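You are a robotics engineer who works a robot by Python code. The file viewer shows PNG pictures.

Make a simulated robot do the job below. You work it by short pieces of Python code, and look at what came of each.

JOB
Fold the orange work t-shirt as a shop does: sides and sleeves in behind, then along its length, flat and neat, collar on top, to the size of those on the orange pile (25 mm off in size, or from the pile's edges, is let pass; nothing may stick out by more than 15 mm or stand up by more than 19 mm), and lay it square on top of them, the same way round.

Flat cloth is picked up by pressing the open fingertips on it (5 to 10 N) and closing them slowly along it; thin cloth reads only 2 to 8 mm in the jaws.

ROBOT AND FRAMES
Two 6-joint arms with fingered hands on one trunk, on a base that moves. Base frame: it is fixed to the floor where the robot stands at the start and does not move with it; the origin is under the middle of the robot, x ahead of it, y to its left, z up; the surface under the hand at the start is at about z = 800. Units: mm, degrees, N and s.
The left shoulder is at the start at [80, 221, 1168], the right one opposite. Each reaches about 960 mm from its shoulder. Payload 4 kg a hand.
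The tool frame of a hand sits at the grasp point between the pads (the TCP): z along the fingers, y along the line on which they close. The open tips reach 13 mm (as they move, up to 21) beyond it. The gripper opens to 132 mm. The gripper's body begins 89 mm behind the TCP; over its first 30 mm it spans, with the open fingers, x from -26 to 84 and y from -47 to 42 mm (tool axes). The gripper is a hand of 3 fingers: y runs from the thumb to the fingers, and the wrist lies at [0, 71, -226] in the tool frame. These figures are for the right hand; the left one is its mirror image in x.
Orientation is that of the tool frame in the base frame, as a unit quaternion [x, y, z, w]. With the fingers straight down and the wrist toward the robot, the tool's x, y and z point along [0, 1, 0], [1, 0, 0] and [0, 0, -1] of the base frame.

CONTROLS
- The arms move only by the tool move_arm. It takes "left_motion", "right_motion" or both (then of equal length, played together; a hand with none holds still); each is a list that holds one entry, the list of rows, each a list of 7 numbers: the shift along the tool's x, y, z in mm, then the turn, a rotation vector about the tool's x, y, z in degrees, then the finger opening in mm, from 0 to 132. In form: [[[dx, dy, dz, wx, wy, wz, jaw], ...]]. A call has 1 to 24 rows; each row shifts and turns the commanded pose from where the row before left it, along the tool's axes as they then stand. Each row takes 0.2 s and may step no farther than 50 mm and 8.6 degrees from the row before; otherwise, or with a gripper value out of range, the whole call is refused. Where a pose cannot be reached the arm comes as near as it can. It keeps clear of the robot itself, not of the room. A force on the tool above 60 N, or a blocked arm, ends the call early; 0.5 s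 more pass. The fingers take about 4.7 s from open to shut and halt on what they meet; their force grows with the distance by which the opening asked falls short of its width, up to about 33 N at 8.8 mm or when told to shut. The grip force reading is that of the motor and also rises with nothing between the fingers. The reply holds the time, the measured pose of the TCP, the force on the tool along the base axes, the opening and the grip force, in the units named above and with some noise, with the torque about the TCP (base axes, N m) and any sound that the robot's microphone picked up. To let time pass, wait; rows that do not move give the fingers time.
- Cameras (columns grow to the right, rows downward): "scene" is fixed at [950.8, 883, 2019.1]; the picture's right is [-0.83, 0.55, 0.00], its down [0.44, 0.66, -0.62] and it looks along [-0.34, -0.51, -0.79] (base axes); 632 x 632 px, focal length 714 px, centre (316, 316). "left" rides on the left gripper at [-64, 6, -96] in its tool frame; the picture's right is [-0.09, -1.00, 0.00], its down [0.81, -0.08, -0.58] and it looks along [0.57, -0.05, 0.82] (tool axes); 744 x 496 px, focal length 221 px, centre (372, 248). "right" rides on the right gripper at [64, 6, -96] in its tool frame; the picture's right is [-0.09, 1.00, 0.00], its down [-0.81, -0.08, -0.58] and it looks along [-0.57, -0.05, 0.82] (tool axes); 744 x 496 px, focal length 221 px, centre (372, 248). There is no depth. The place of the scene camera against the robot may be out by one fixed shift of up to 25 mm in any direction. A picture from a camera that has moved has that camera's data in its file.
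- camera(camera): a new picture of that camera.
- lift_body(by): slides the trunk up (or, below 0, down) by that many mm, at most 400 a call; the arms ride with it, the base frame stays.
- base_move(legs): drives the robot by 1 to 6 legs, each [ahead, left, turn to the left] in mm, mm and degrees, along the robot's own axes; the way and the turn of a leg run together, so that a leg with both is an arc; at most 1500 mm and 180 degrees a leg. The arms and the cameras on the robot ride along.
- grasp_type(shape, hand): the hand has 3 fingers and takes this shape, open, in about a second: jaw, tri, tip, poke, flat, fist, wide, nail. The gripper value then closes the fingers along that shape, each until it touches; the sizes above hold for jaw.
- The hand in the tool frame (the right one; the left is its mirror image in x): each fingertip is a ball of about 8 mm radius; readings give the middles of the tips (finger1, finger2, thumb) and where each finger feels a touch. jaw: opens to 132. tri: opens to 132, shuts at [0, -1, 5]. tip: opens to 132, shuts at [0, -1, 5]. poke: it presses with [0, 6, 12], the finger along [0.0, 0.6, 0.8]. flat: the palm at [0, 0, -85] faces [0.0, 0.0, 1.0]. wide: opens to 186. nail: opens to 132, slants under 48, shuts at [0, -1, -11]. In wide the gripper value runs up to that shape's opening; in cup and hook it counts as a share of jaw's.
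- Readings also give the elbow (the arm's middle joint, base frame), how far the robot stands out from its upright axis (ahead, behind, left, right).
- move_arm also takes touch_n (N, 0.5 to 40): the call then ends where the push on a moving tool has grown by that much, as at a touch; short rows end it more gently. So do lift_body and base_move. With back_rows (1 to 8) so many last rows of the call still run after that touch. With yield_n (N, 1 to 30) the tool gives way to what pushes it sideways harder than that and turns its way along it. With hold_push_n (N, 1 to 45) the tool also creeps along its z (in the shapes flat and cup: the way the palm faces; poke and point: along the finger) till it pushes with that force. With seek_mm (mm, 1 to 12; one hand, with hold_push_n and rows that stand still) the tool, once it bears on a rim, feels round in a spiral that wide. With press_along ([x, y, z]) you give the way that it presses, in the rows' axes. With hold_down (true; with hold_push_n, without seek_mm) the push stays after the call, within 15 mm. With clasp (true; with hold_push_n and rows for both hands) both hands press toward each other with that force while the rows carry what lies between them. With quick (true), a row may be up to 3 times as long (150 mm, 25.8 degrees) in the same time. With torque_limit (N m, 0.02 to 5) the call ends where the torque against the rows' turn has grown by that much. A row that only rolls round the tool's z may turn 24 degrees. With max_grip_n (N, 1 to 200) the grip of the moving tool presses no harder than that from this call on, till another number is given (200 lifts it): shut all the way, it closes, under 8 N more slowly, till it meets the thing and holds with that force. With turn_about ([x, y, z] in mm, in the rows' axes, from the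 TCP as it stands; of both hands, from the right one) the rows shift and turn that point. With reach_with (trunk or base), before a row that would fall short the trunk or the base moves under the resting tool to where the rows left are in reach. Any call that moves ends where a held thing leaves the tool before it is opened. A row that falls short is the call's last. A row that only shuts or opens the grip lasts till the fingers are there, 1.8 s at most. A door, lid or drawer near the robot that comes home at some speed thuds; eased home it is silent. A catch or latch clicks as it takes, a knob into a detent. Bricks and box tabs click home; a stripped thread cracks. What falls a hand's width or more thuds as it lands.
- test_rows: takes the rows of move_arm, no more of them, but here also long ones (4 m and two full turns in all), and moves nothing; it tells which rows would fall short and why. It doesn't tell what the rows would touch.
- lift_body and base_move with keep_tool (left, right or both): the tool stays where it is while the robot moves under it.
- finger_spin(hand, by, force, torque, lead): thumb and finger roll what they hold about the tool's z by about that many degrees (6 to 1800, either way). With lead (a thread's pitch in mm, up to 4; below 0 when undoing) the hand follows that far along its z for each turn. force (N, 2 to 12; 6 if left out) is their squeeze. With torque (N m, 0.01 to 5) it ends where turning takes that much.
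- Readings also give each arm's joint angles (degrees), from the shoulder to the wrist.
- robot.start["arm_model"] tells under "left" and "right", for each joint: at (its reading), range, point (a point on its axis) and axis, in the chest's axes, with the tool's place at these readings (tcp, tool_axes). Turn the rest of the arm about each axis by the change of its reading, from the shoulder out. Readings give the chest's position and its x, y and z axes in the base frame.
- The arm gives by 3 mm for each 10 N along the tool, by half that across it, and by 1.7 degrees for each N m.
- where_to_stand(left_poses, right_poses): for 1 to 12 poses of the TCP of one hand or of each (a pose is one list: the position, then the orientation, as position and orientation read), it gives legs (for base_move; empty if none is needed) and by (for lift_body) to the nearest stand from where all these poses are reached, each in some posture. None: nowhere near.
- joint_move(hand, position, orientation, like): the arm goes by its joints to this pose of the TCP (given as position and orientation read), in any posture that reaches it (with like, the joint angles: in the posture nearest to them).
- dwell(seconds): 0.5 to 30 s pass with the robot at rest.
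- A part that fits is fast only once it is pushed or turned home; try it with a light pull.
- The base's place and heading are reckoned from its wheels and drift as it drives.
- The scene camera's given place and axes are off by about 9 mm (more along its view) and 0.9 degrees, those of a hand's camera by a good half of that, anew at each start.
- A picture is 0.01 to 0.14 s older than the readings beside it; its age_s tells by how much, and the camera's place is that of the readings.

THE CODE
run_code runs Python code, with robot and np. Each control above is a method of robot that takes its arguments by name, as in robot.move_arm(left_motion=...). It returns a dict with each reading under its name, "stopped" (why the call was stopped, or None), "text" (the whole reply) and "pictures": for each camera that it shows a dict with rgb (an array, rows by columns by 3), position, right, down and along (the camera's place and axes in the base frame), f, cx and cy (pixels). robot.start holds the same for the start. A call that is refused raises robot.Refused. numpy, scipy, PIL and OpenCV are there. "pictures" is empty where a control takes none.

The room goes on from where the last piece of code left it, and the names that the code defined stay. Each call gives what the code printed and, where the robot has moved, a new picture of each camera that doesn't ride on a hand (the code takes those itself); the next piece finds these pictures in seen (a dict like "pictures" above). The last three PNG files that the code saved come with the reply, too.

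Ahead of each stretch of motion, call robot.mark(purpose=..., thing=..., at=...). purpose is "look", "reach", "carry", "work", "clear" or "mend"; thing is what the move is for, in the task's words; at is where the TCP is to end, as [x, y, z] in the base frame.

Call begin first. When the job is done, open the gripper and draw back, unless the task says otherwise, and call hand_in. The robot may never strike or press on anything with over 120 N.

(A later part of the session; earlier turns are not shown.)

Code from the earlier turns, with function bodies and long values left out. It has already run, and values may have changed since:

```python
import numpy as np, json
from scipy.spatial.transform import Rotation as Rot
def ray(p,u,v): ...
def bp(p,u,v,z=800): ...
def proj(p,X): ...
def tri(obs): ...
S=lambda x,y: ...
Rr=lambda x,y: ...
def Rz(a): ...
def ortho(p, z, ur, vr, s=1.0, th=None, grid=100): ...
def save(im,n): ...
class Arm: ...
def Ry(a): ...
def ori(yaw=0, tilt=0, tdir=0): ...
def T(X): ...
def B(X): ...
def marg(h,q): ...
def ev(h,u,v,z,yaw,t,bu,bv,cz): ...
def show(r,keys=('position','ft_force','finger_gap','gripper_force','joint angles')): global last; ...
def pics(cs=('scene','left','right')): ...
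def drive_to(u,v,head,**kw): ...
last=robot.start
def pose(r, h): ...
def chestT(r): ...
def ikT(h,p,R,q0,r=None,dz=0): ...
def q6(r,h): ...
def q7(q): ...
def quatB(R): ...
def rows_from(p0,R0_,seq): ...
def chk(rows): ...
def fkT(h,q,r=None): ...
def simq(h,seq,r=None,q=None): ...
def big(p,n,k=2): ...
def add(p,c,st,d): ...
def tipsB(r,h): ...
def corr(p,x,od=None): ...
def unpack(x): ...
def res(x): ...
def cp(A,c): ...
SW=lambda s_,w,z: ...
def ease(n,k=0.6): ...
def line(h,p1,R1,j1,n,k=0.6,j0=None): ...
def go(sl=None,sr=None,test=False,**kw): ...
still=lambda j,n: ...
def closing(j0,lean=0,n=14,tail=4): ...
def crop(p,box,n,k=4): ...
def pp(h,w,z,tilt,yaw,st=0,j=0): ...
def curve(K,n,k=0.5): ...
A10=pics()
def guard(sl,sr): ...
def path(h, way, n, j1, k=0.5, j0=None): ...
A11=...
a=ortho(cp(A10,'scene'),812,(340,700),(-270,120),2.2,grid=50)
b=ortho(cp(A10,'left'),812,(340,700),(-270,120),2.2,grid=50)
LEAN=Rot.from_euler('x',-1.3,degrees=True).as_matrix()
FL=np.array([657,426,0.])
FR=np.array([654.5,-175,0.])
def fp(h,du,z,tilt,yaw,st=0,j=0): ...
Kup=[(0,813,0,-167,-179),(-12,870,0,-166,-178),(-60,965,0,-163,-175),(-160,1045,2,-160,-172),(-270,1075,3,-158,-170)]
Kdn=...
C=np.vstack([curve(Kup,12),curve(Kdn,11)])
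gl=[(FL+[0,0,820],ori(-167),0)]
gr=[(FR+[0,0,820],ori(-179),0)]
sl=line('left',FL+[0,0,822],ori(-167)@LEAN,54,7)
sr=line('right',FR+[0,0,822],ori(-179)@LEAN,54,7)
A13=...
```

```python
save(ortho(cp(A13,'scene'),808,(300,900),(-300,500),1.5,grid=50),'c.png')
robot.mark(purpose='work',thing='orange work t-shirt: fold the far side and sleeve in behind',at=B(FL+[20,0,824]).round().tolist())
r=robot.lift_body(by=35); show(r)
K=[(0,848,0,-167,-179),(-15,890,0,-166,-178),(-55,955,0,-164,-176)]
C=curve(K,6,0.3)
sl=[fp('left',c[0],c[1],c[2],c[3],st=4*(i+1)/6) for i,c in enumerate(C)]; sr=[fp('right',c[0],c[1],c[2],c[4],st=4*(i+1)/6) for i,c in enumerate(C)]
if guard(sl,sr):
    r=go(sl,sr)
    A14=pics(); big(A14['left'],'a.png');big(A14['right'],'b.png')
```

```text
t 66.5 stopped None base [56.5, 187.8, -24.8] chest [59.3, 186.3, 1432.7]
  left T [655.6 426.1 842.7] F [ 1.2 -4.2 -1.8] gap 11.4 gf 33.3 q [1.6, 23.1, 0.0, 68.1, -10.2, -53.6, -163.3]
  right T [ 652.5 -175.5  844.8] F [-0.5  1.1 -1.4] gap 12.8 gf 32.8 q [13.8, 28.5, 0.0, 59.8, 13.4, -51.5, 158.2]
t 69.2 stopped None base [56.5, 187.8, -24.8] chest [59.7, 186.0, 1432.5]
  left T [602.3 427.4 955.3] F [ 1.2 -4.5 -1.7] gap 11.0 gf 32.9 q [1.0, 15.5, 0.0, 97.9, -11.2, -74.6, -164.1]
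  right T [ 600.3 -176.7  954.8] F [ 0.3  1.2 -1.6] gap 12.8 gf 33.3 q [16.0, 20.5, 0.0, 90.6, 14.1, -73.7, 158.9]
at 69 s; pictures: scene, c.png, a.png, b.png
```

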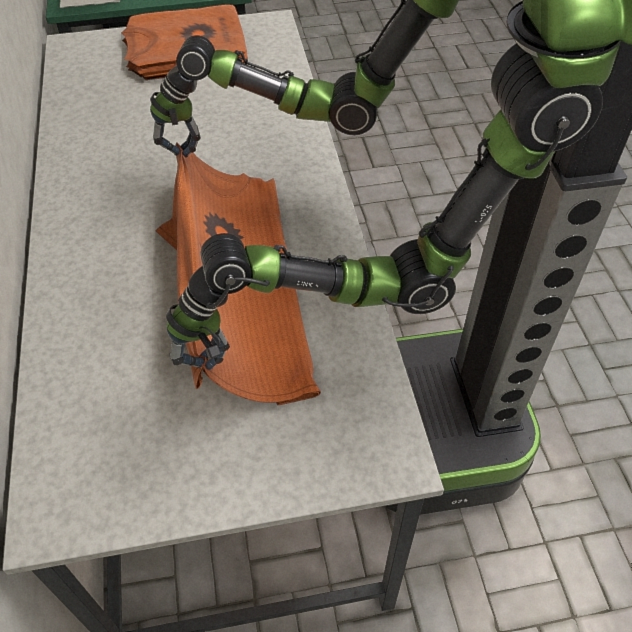

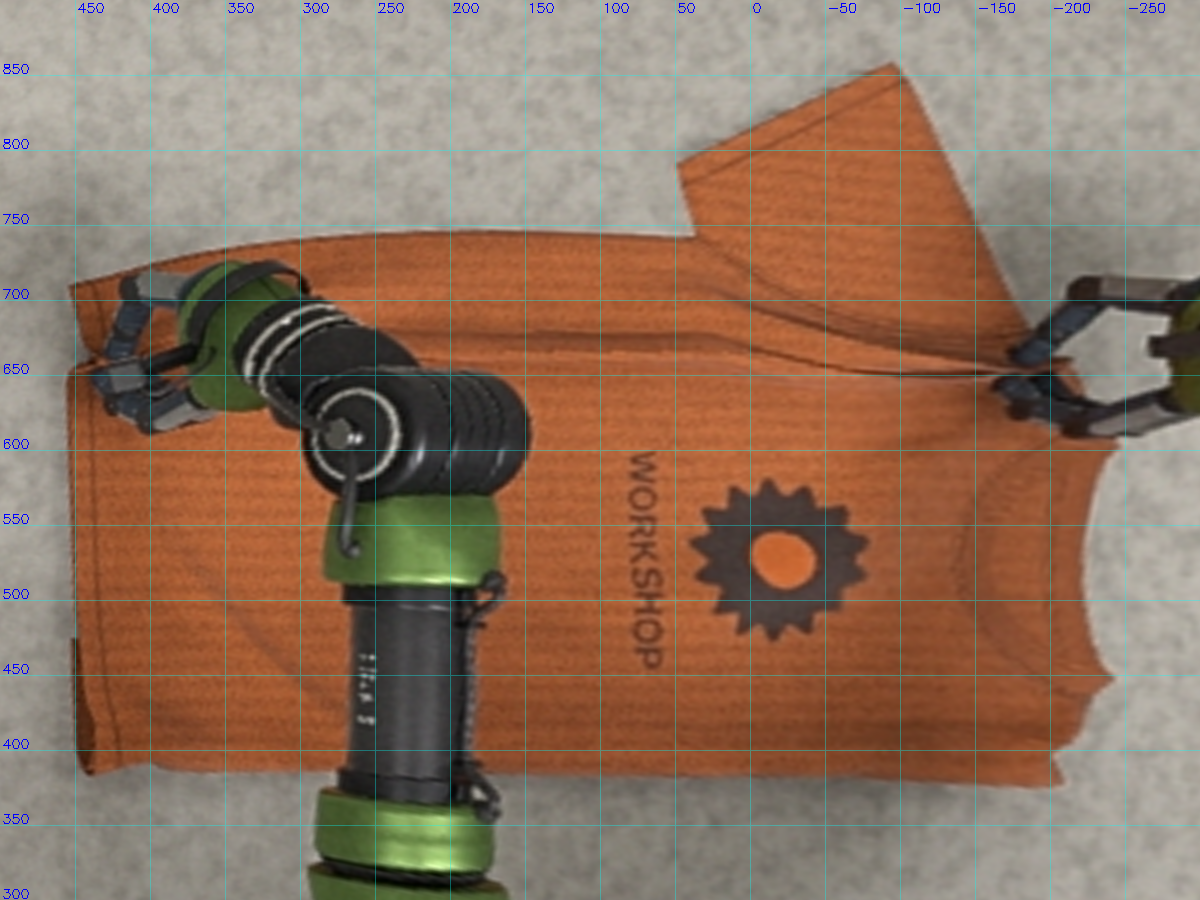

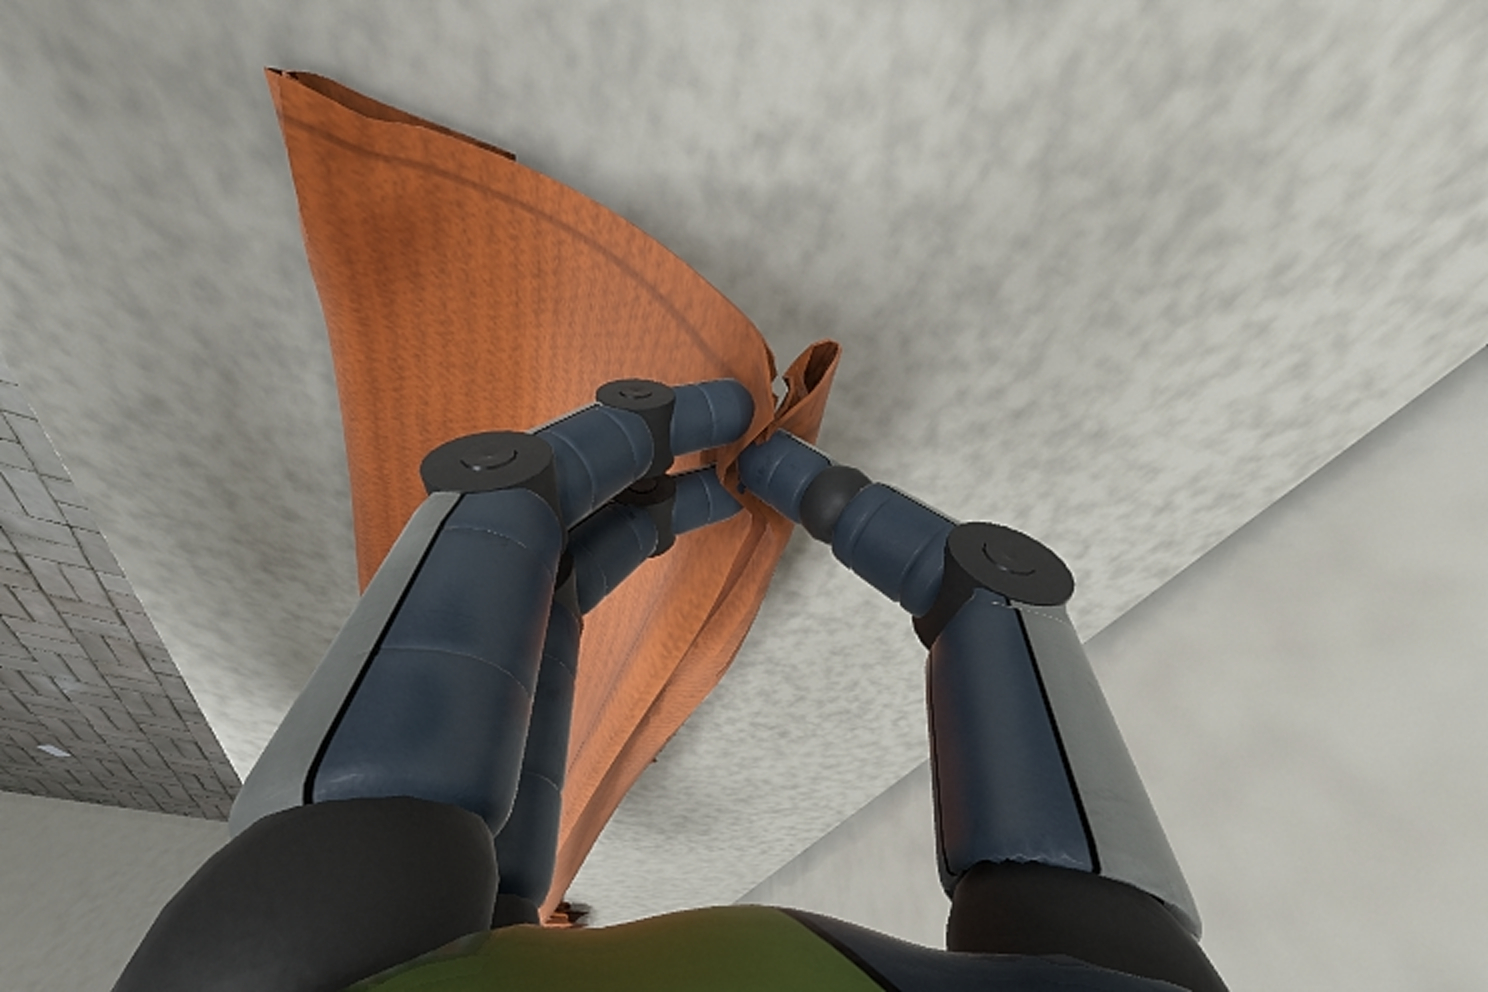

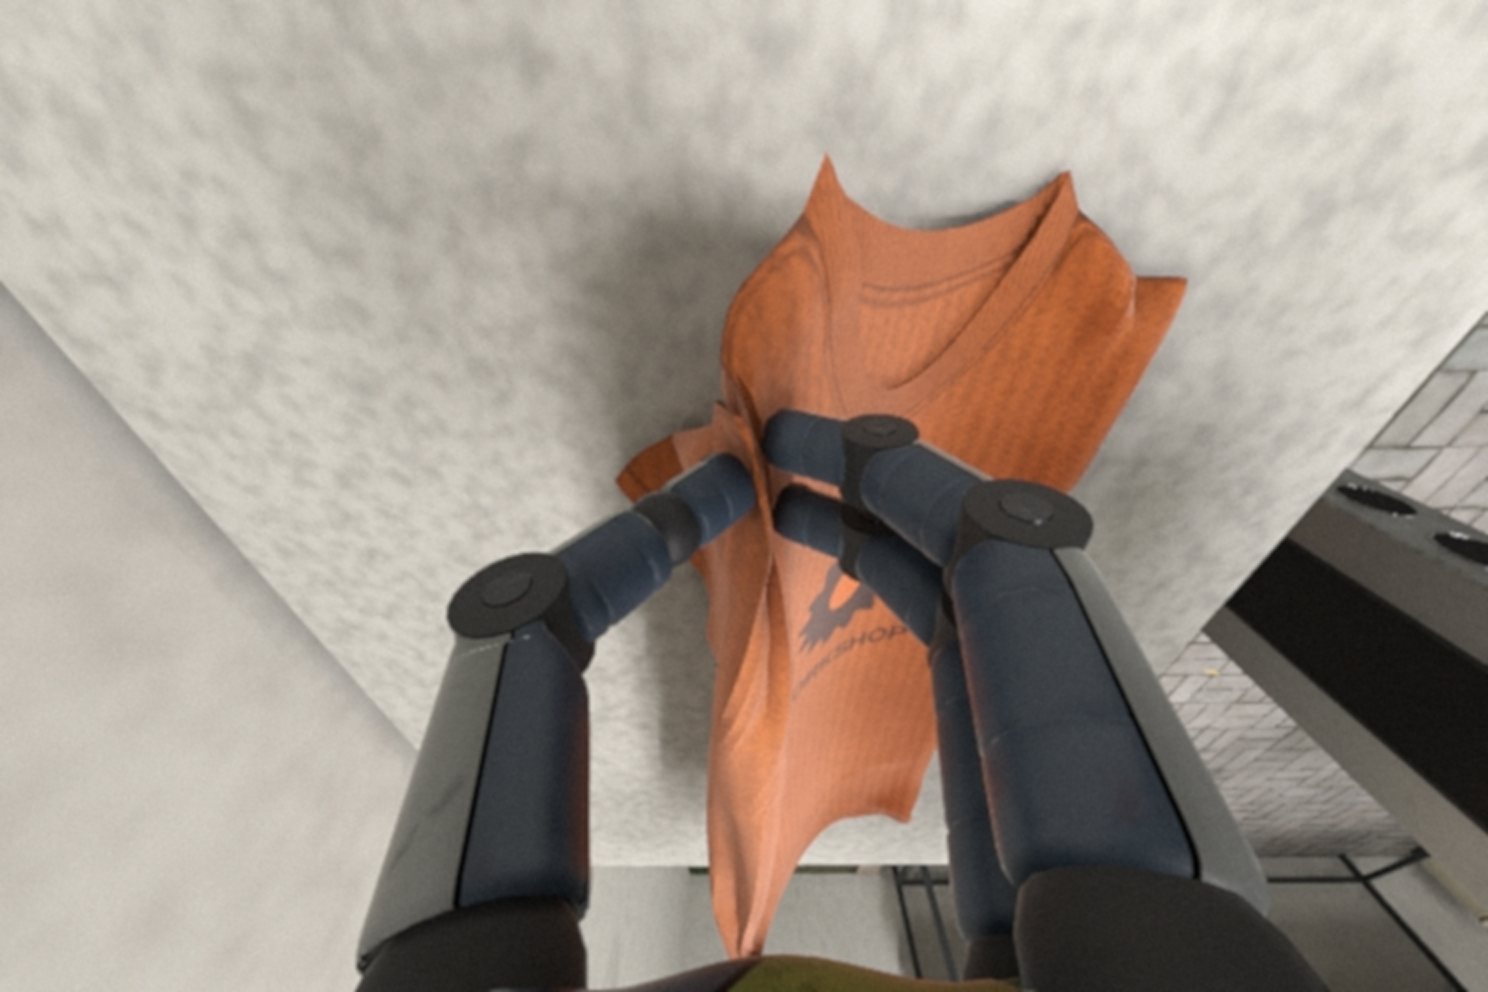

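```python
K=[(-55,955,0,-164,-176),(-112,1003,0,-162,-174),(-185,1047,0,-160,-172),(-250,1066,-2,-159,-171)]
C=curve(K,9,0.5)
sl=[fp('left',c[0],c[1],c[2],c[3],st=5) for i,c in enumerate(C)]; sr=[fp('right',c[0]-3*(i+1)/9,c[1],c[2],c[4],st=5) for i,c in enumerate(C)]
if guard(sl,sr):
    r=go(sl,sr)
    A15=pics(); big(A15['left'],'a.png');big(A15['right'],'b.png');crop(A15['scene'],(130,60,400,430),'c.png',4)
```

```text
t 71.5 stopped None base [56.5, 187.8, -24.8] chest [58.2, 186.7, 1432.5]
  left T [ 406.6  429.2 1066.3] F [ 1.8 -4.3 -1.4] gap 11.0 gf 33.0 q [0.1, -0.8, 0.0, 140.8, -14.4, -103.8, -165.7]
  right T [ 402.4 -177.2 1067.1] F [ 0.5  1.8 -1.2] gap 12.8 gf 33.5 q [27.3, 5.8, 0.0, 133.1, 23.4, -106.1, 155.3]
at 72 s; pictures: scene, a.png, b.png, c.png
```

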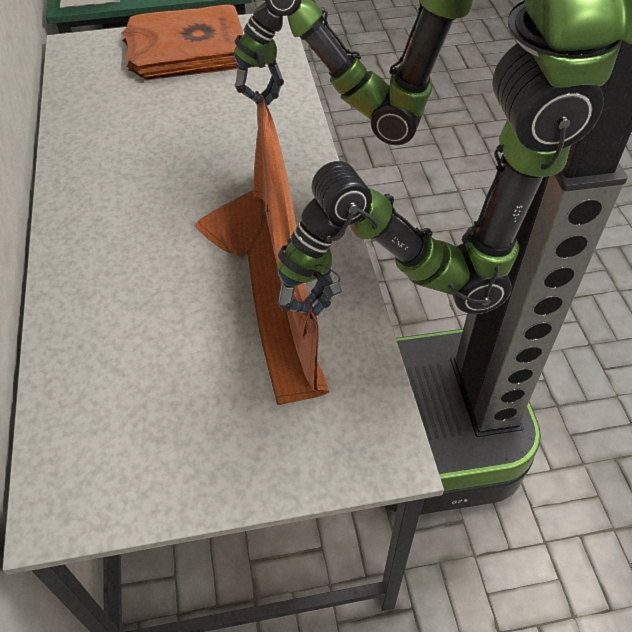

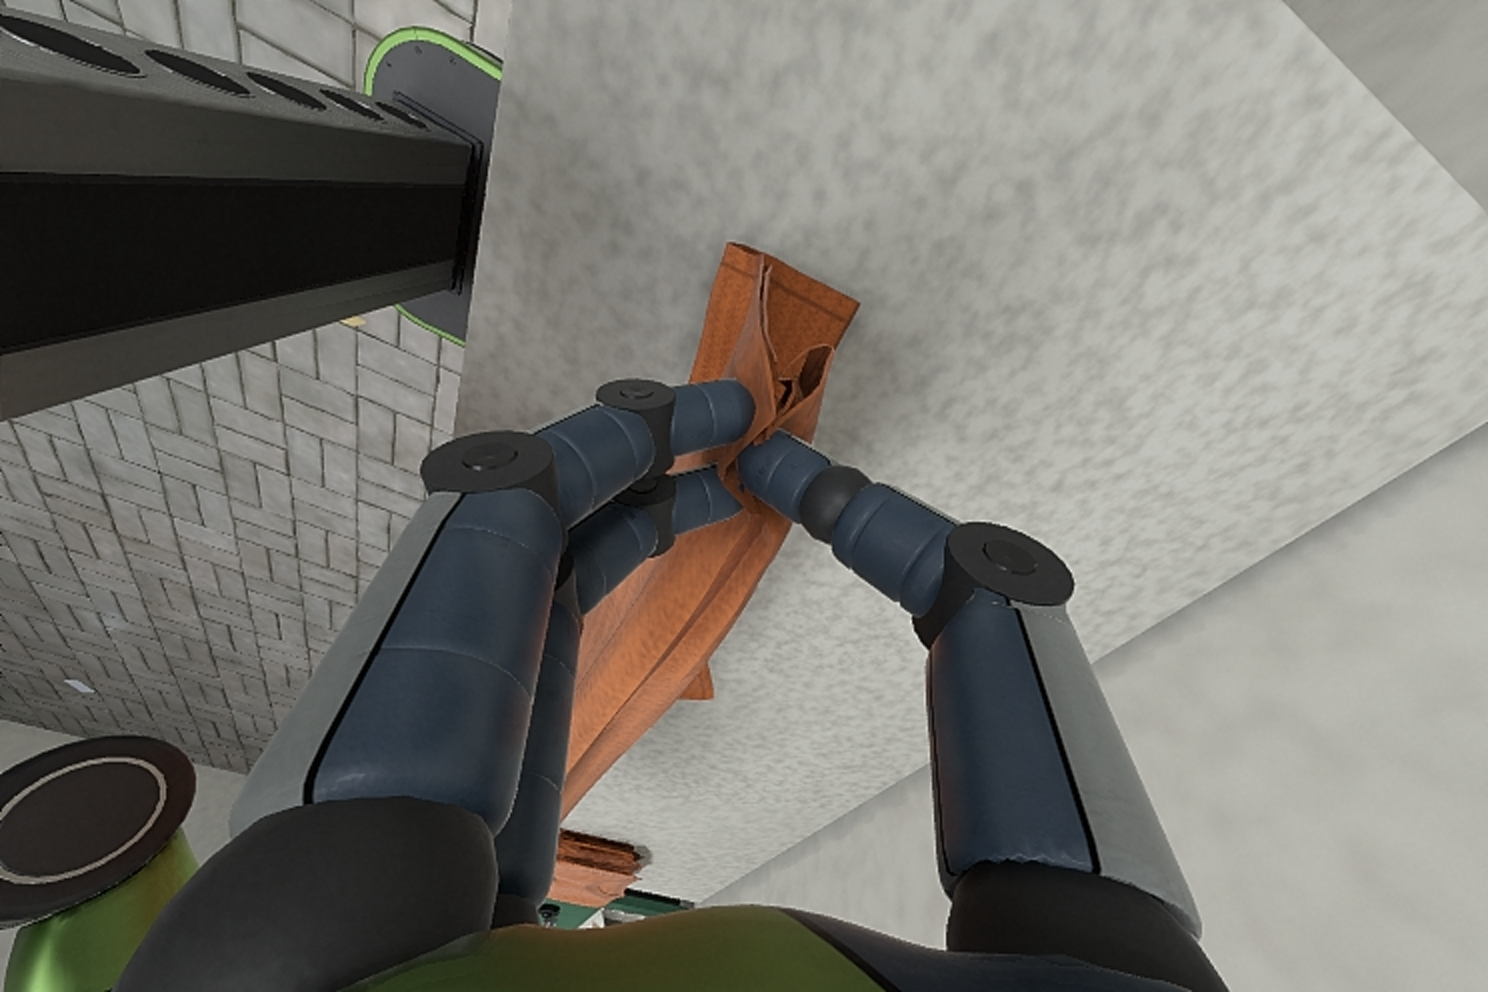

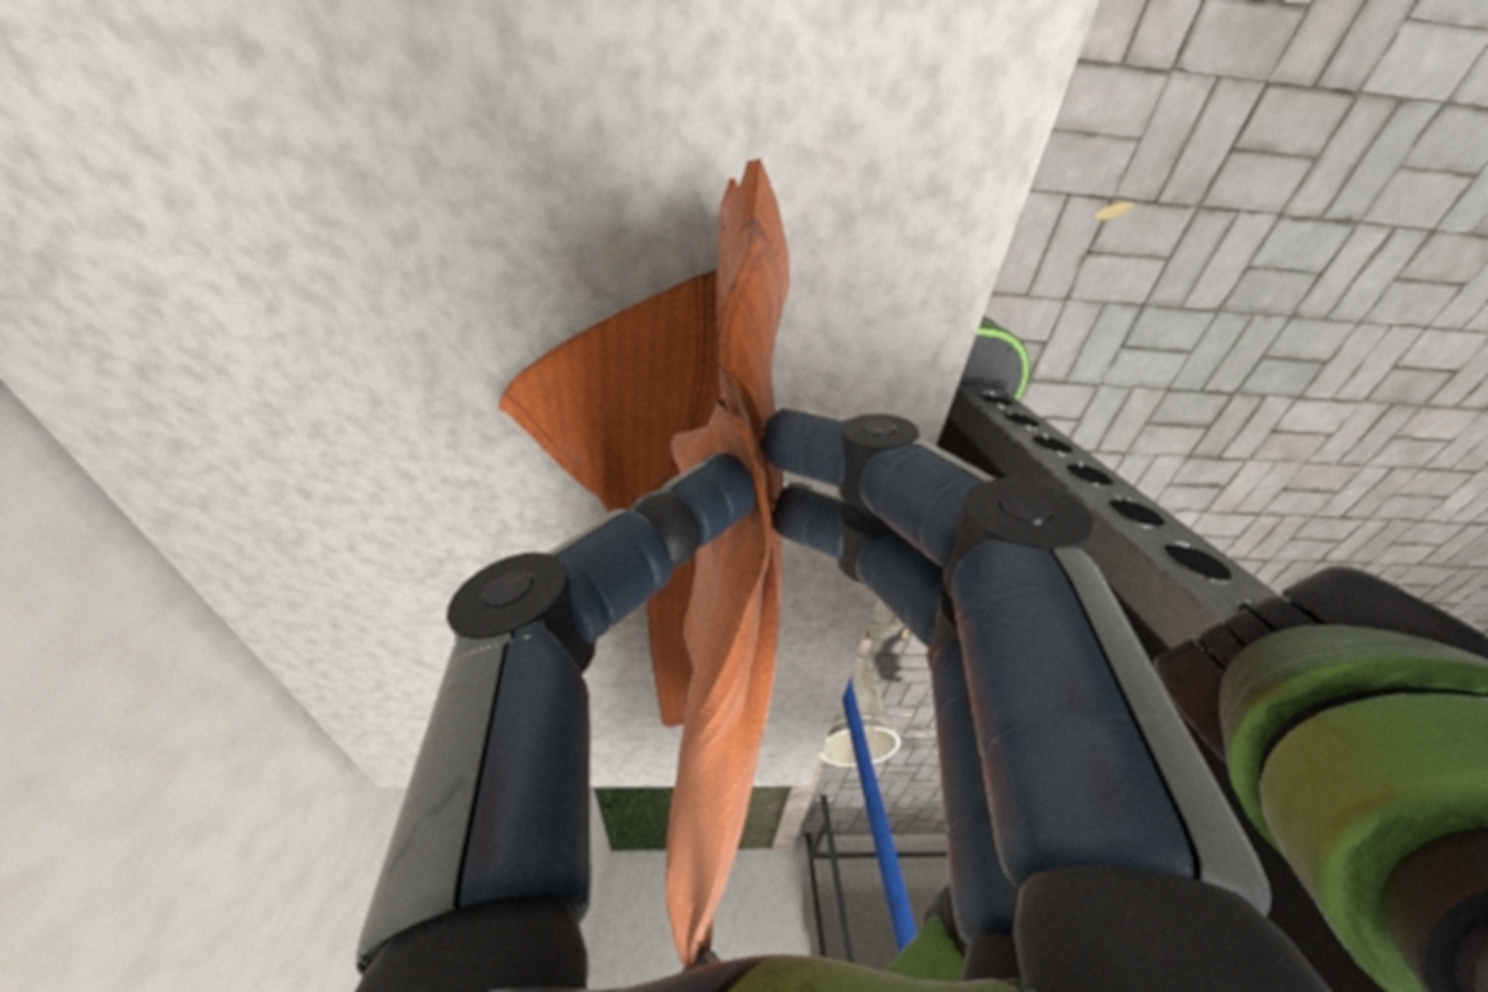

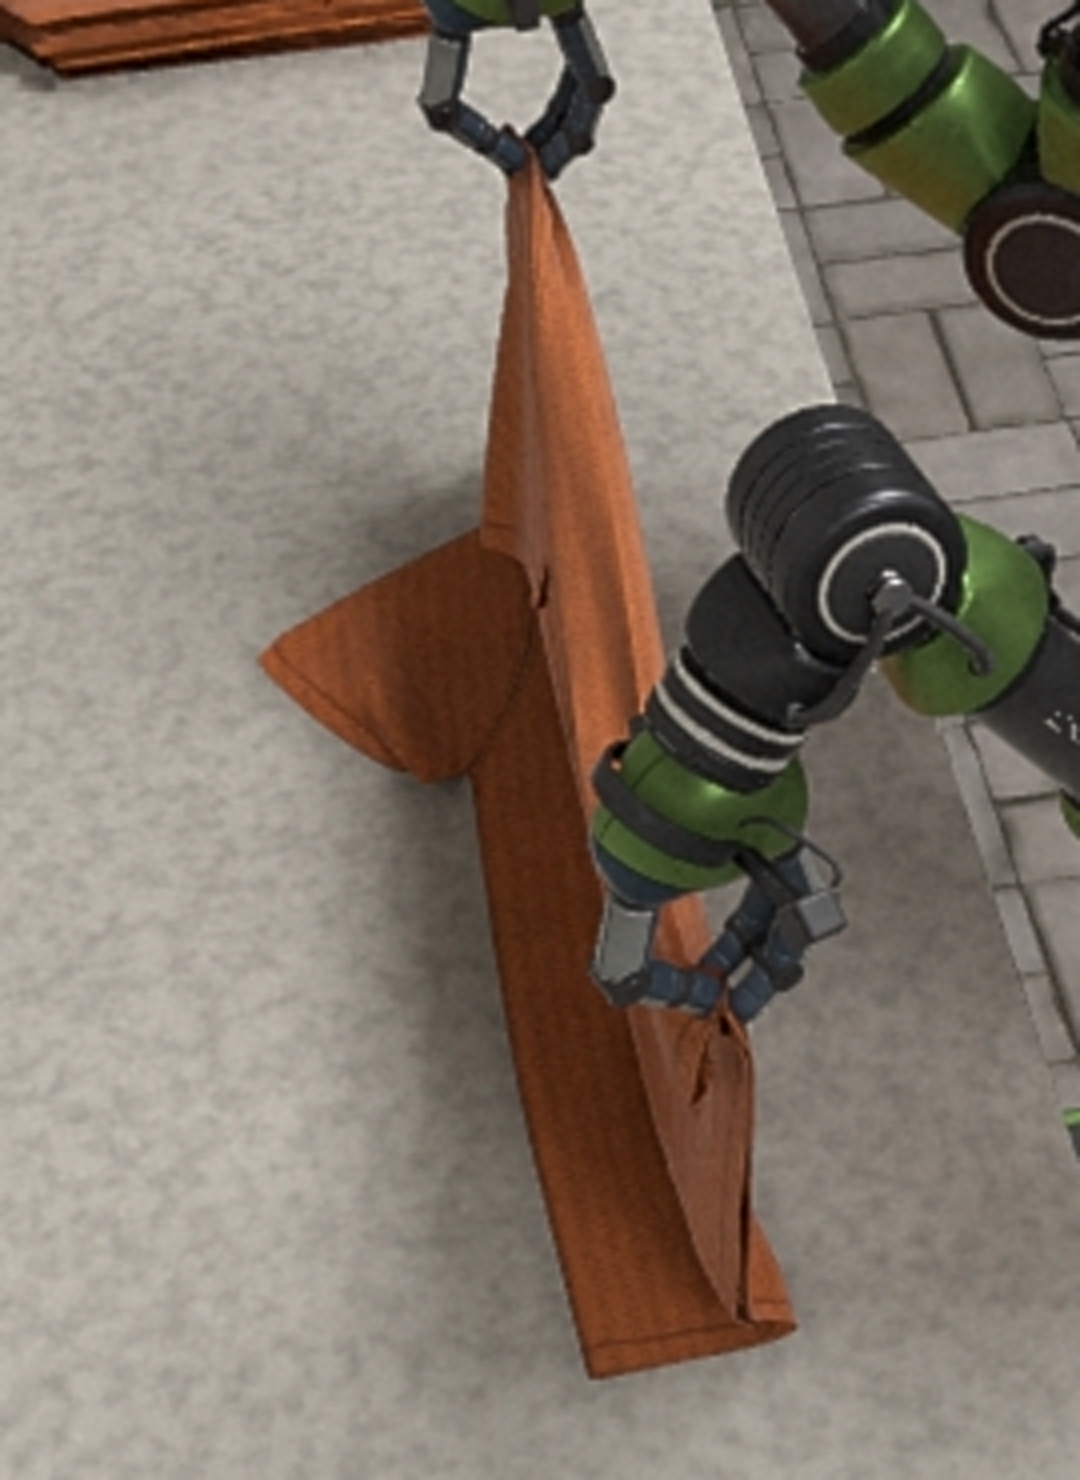

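```python
crop(A15['scene'],(185,170,305,280),'a.png',10)
crop(A15['right'],(230,110,420,380),'b.png',5)
save(ortho(cp(A15,'scene'),805,(300,700),(-300,500),1.8,grid=50),'c.png')
sc=cp(A15,'scene');rc=cp(A15,'right');lc=cp(A15,'left')
X,e=tri([(sc,130+482/4,60+543/4),(rc,673/2,437/2)]);print('hanging tip',T(X),e)
X,e=tri([(sc,130+259/4,60+660/4),(rc,500/2,404/2),(lc,713/2,698/2)]);print('lying tip',T(X),e)
X,e=tri([(sc,130+697/4,60+1100/4),(lc,835/2,346/2)]);print('hanging hem corner',T(X),e)
X,e=tri([(sc,130+592/4,60+1380/4),(lc,860/2,303/2)]);print('lying hem corner',T(X),e)
```

```text
hanging tip [450.4 -85.2 872.3] [array([ 2.1, -0.1]), array([-3.3, -0.4])]
lying tip [595.8 -75.9 813.2] [array([ 0.1, -0.1]), array([-0.4,  0. ]), array([-0.1, -0.2])]
hanging hem corner [ 420.2  455.4 1029.4] [array([ 0.1, -0. ]), array([0. , 0.1])]
lying hem corner [477.7 451.1 806.6] [array([-0.4, -0.2]), array([-0.3, -0.5])]
at 72 s; pictures: a.png, b.png, c.png
```

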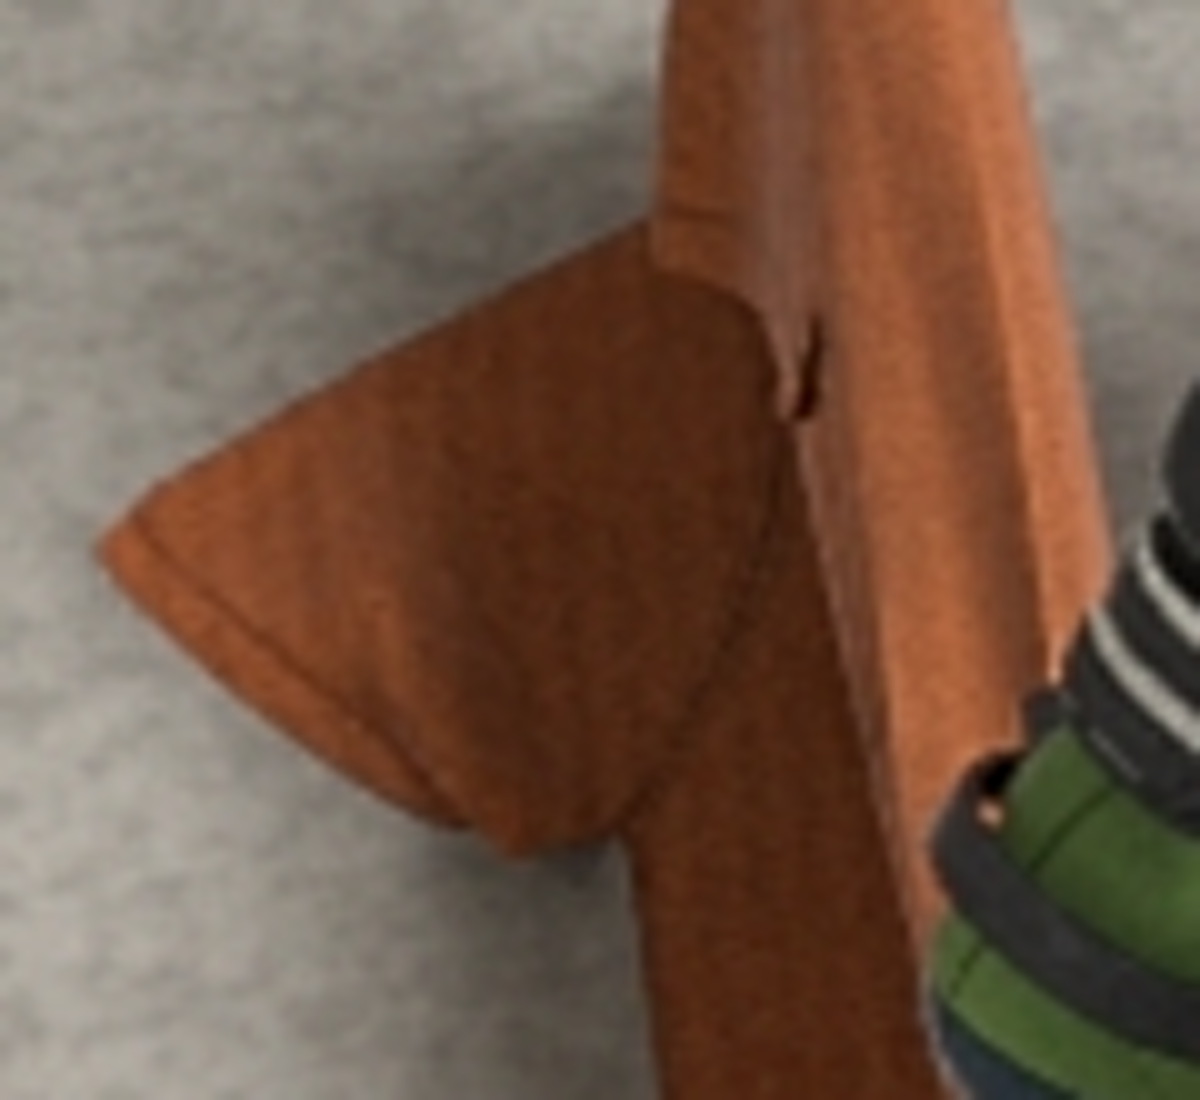

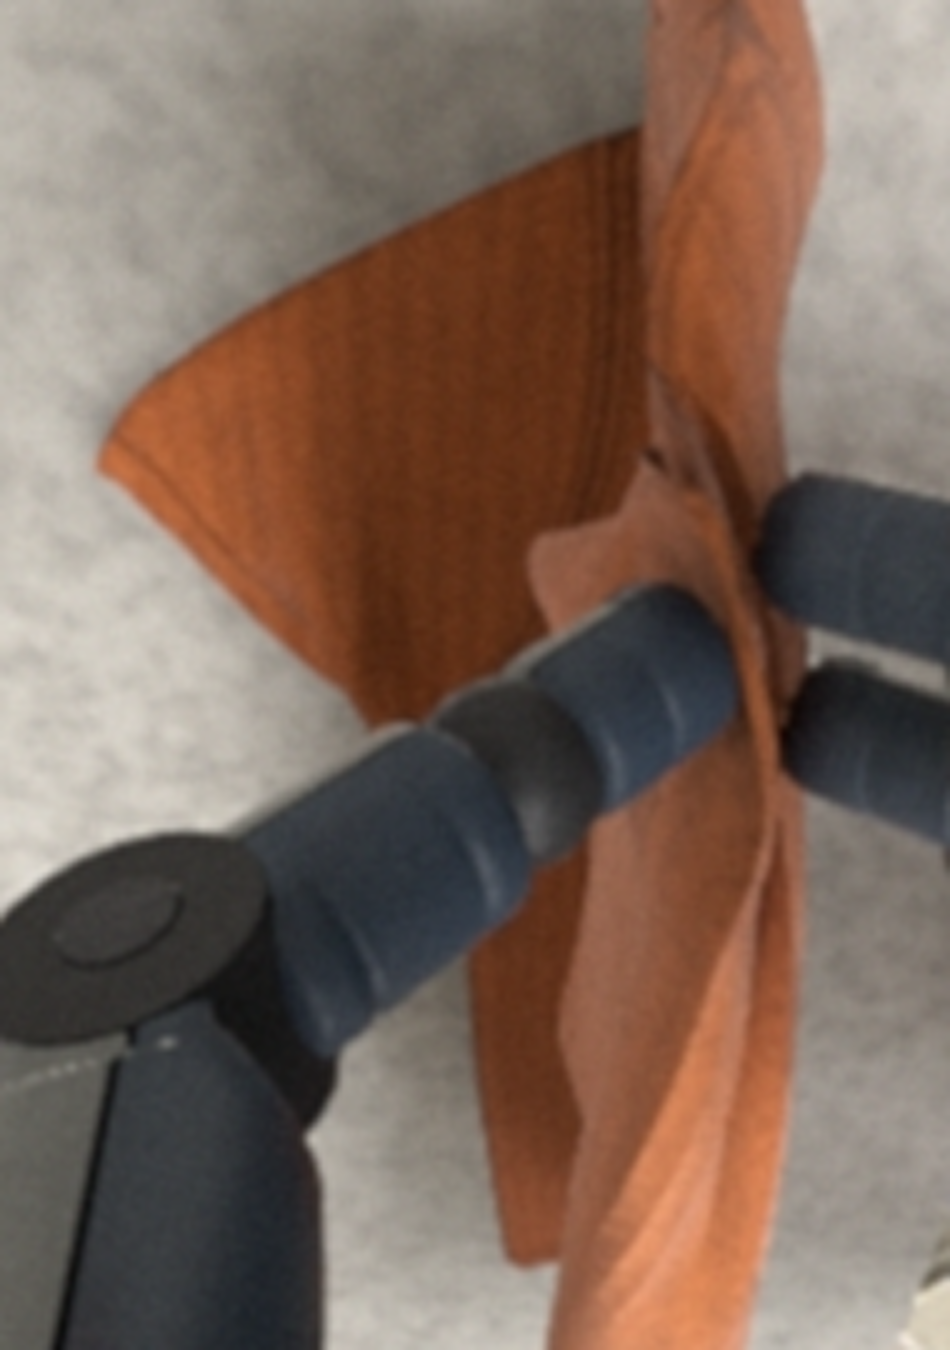

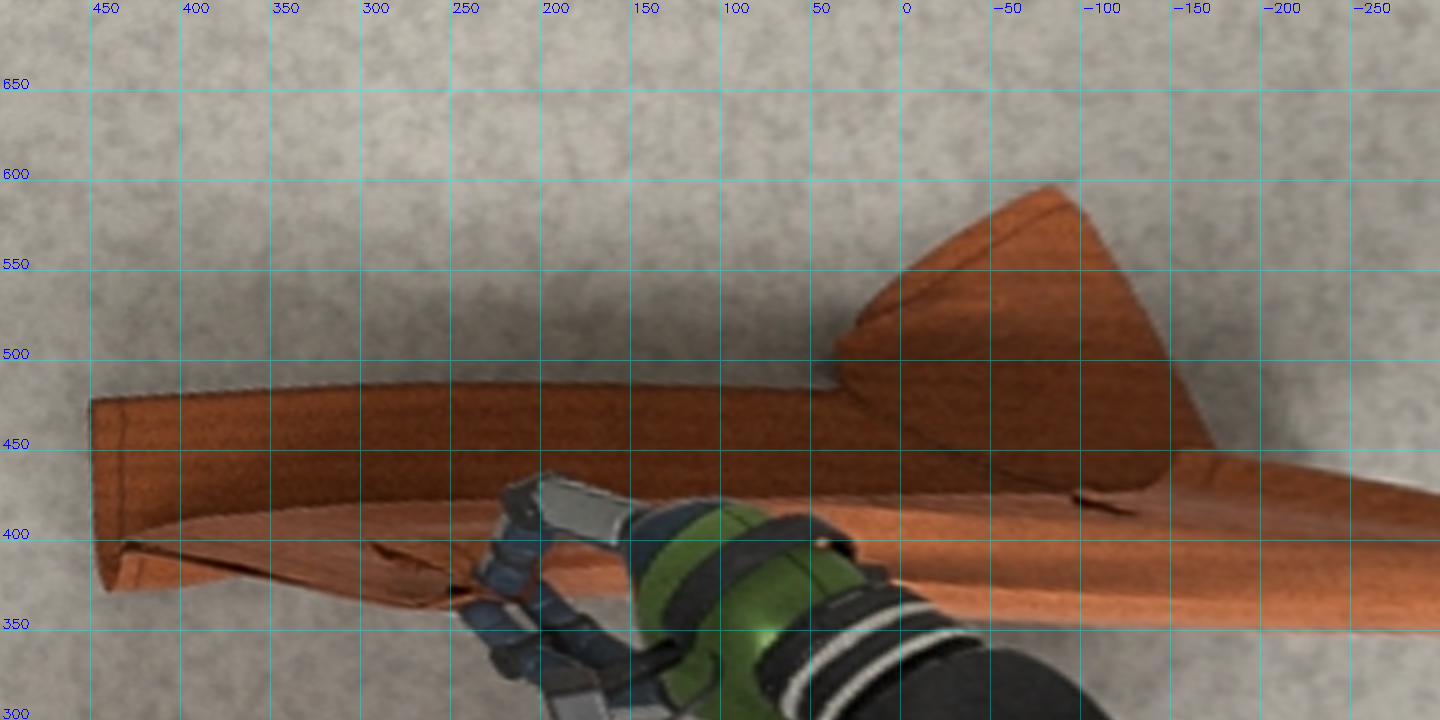

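```python
def far_seq(K,n,k=0.4,st=5):
    C=curve(K,n,k)
    return [fp('left',c[0]-657+2,c[1],c[2],c[3],st=st) for c in C],[fp('right',c[0]-654.5-2,c[1],c[2],c[4],st=st) for c in C]
K=[(404,1066,-2,-159,-171),(390,1030,-5,-160,-172),(392,1003,-7,-160,-172),(425,994,-8,-161,-173),(470,984,-9,-162,-174)]
sl,sr=far_seq(K,12)
if guard(sl,sr):
    r=go(sl,sr)
    A16=pics(); big(A16['right'],'b.png');crop(A16['scene'],(150,90,380,420),'c.png',4)
```

```text
t 75.9 stopped None base [56.5, 187.8, -24.8] chest [58.8, 186.5, 1432.5]
  left T [471.7 429.1 984.2] F [ 1.3 -3.5 -0.7] gap 11.0 gf 33.1 q [0.8, 4.6, 0.0, 118.9, -12.0, -94.0, -166.1]
  right T [ 468.  -176.6  983.9] F [-0.4  1.8 -0.7] gap 12.6 gf 33.2 q [20.7, 9.5, 0.0, 112.6, 15.2, -94.0, 156.8]
at 77 s; pictures: scene, b.png, c.png
```

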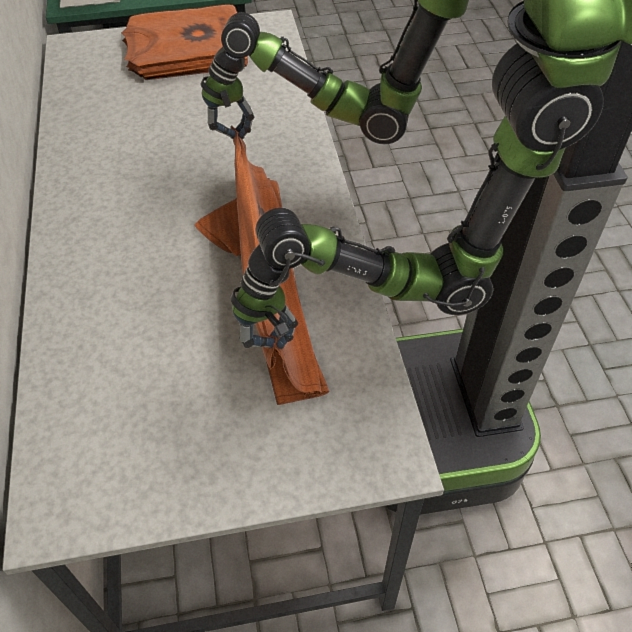

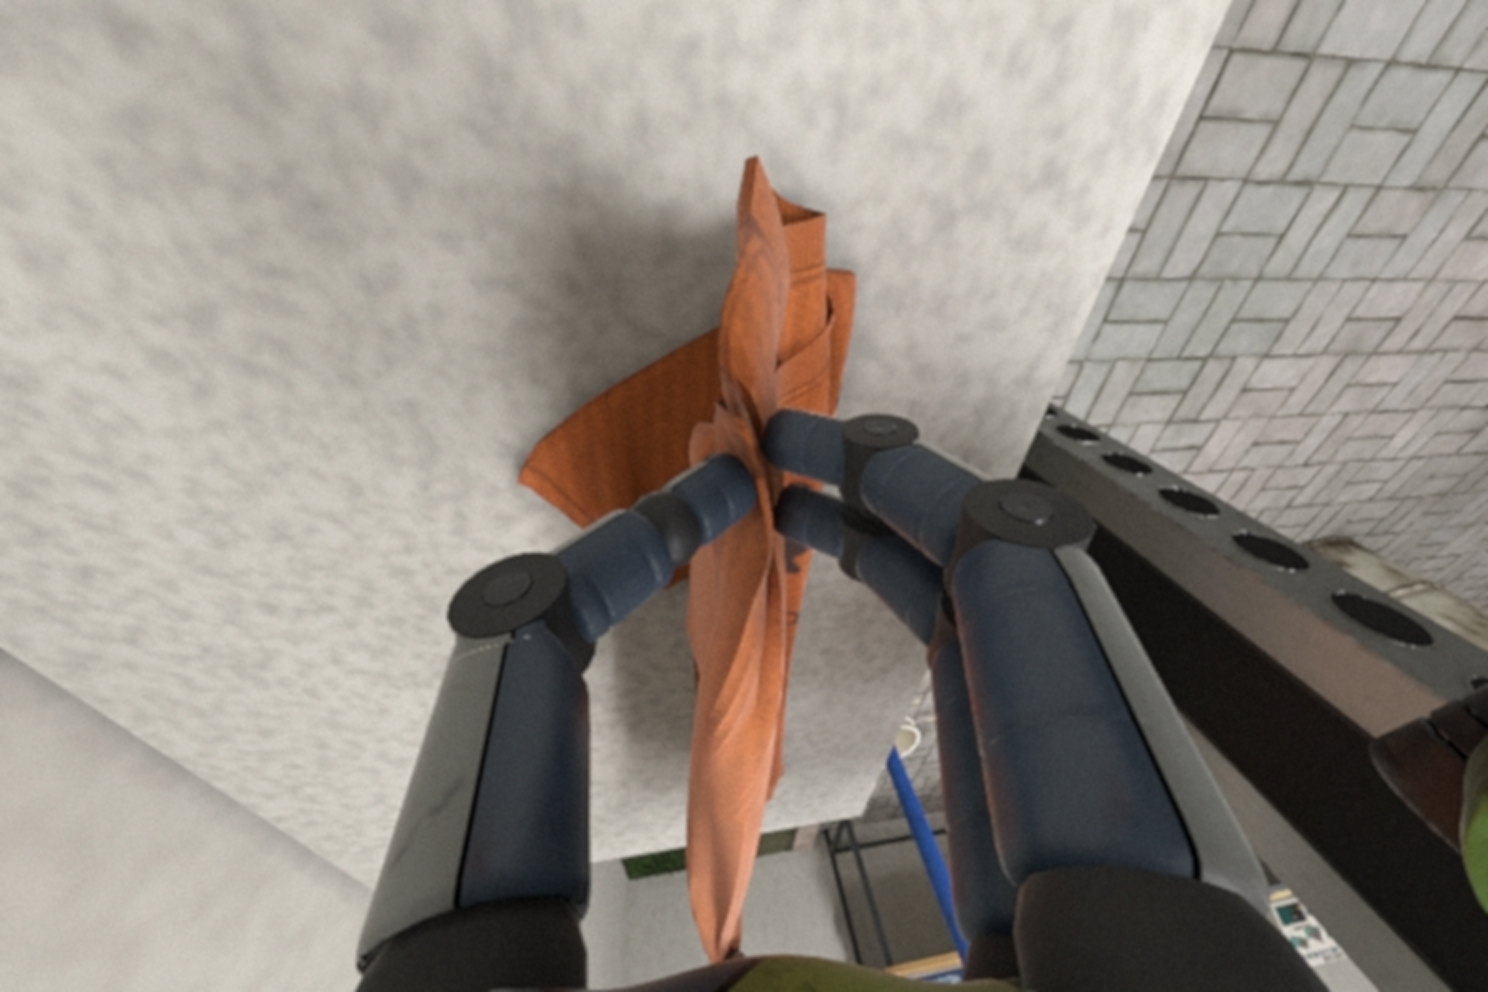

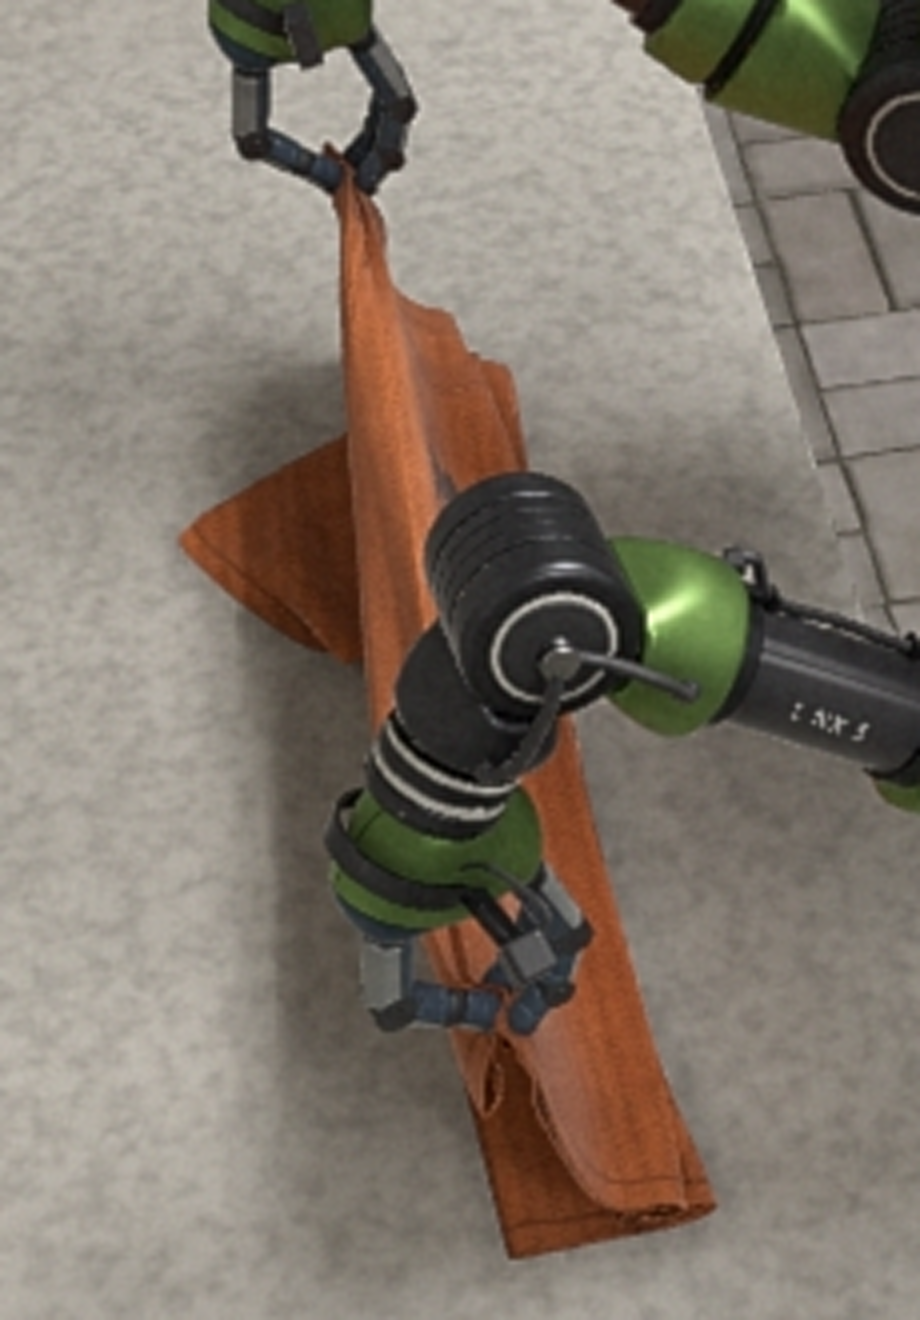

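```python
K=[(470,984,-9,-162,-174),(498,952,-10,-163,-175),(540,928,-12,-164,-176),(575,890,-14,-166,-178),(615,858,-16,-167,-179),(655,842,-17,-168,-180)]
sl,sr=far_seq(K,16)
if guard(sl,sr):
    r=go(sl,sr)
    A17=pics(); big(A17['left'],'a.png');big(A17['right'],'b.png');crop(A17['scene'],(100,120,380,450),'c.png',4)
```

```text
t 81.2 stopped None base [56.5, 187.8, -24.8] chest [60.8, 185.6, 1432.5]
  left T [658.5 428.  842.8] F [ 0.6 -3.3 -0.7] gap 11.0 gf 33.0 q [1.8, 35.9, 0.0, 48.6, -8.7, -61.9, -166.4]
  right T [ 653.  -178.6  840.7] F [-0.3  1.  -0.6] gap 12.2 gf 33.7 q [12.3, 44.5, 0.0, 32.9, 6.2, -55.1, 163.6]
at 81 s; pictures: scene, a.png, b.png, c.png
```

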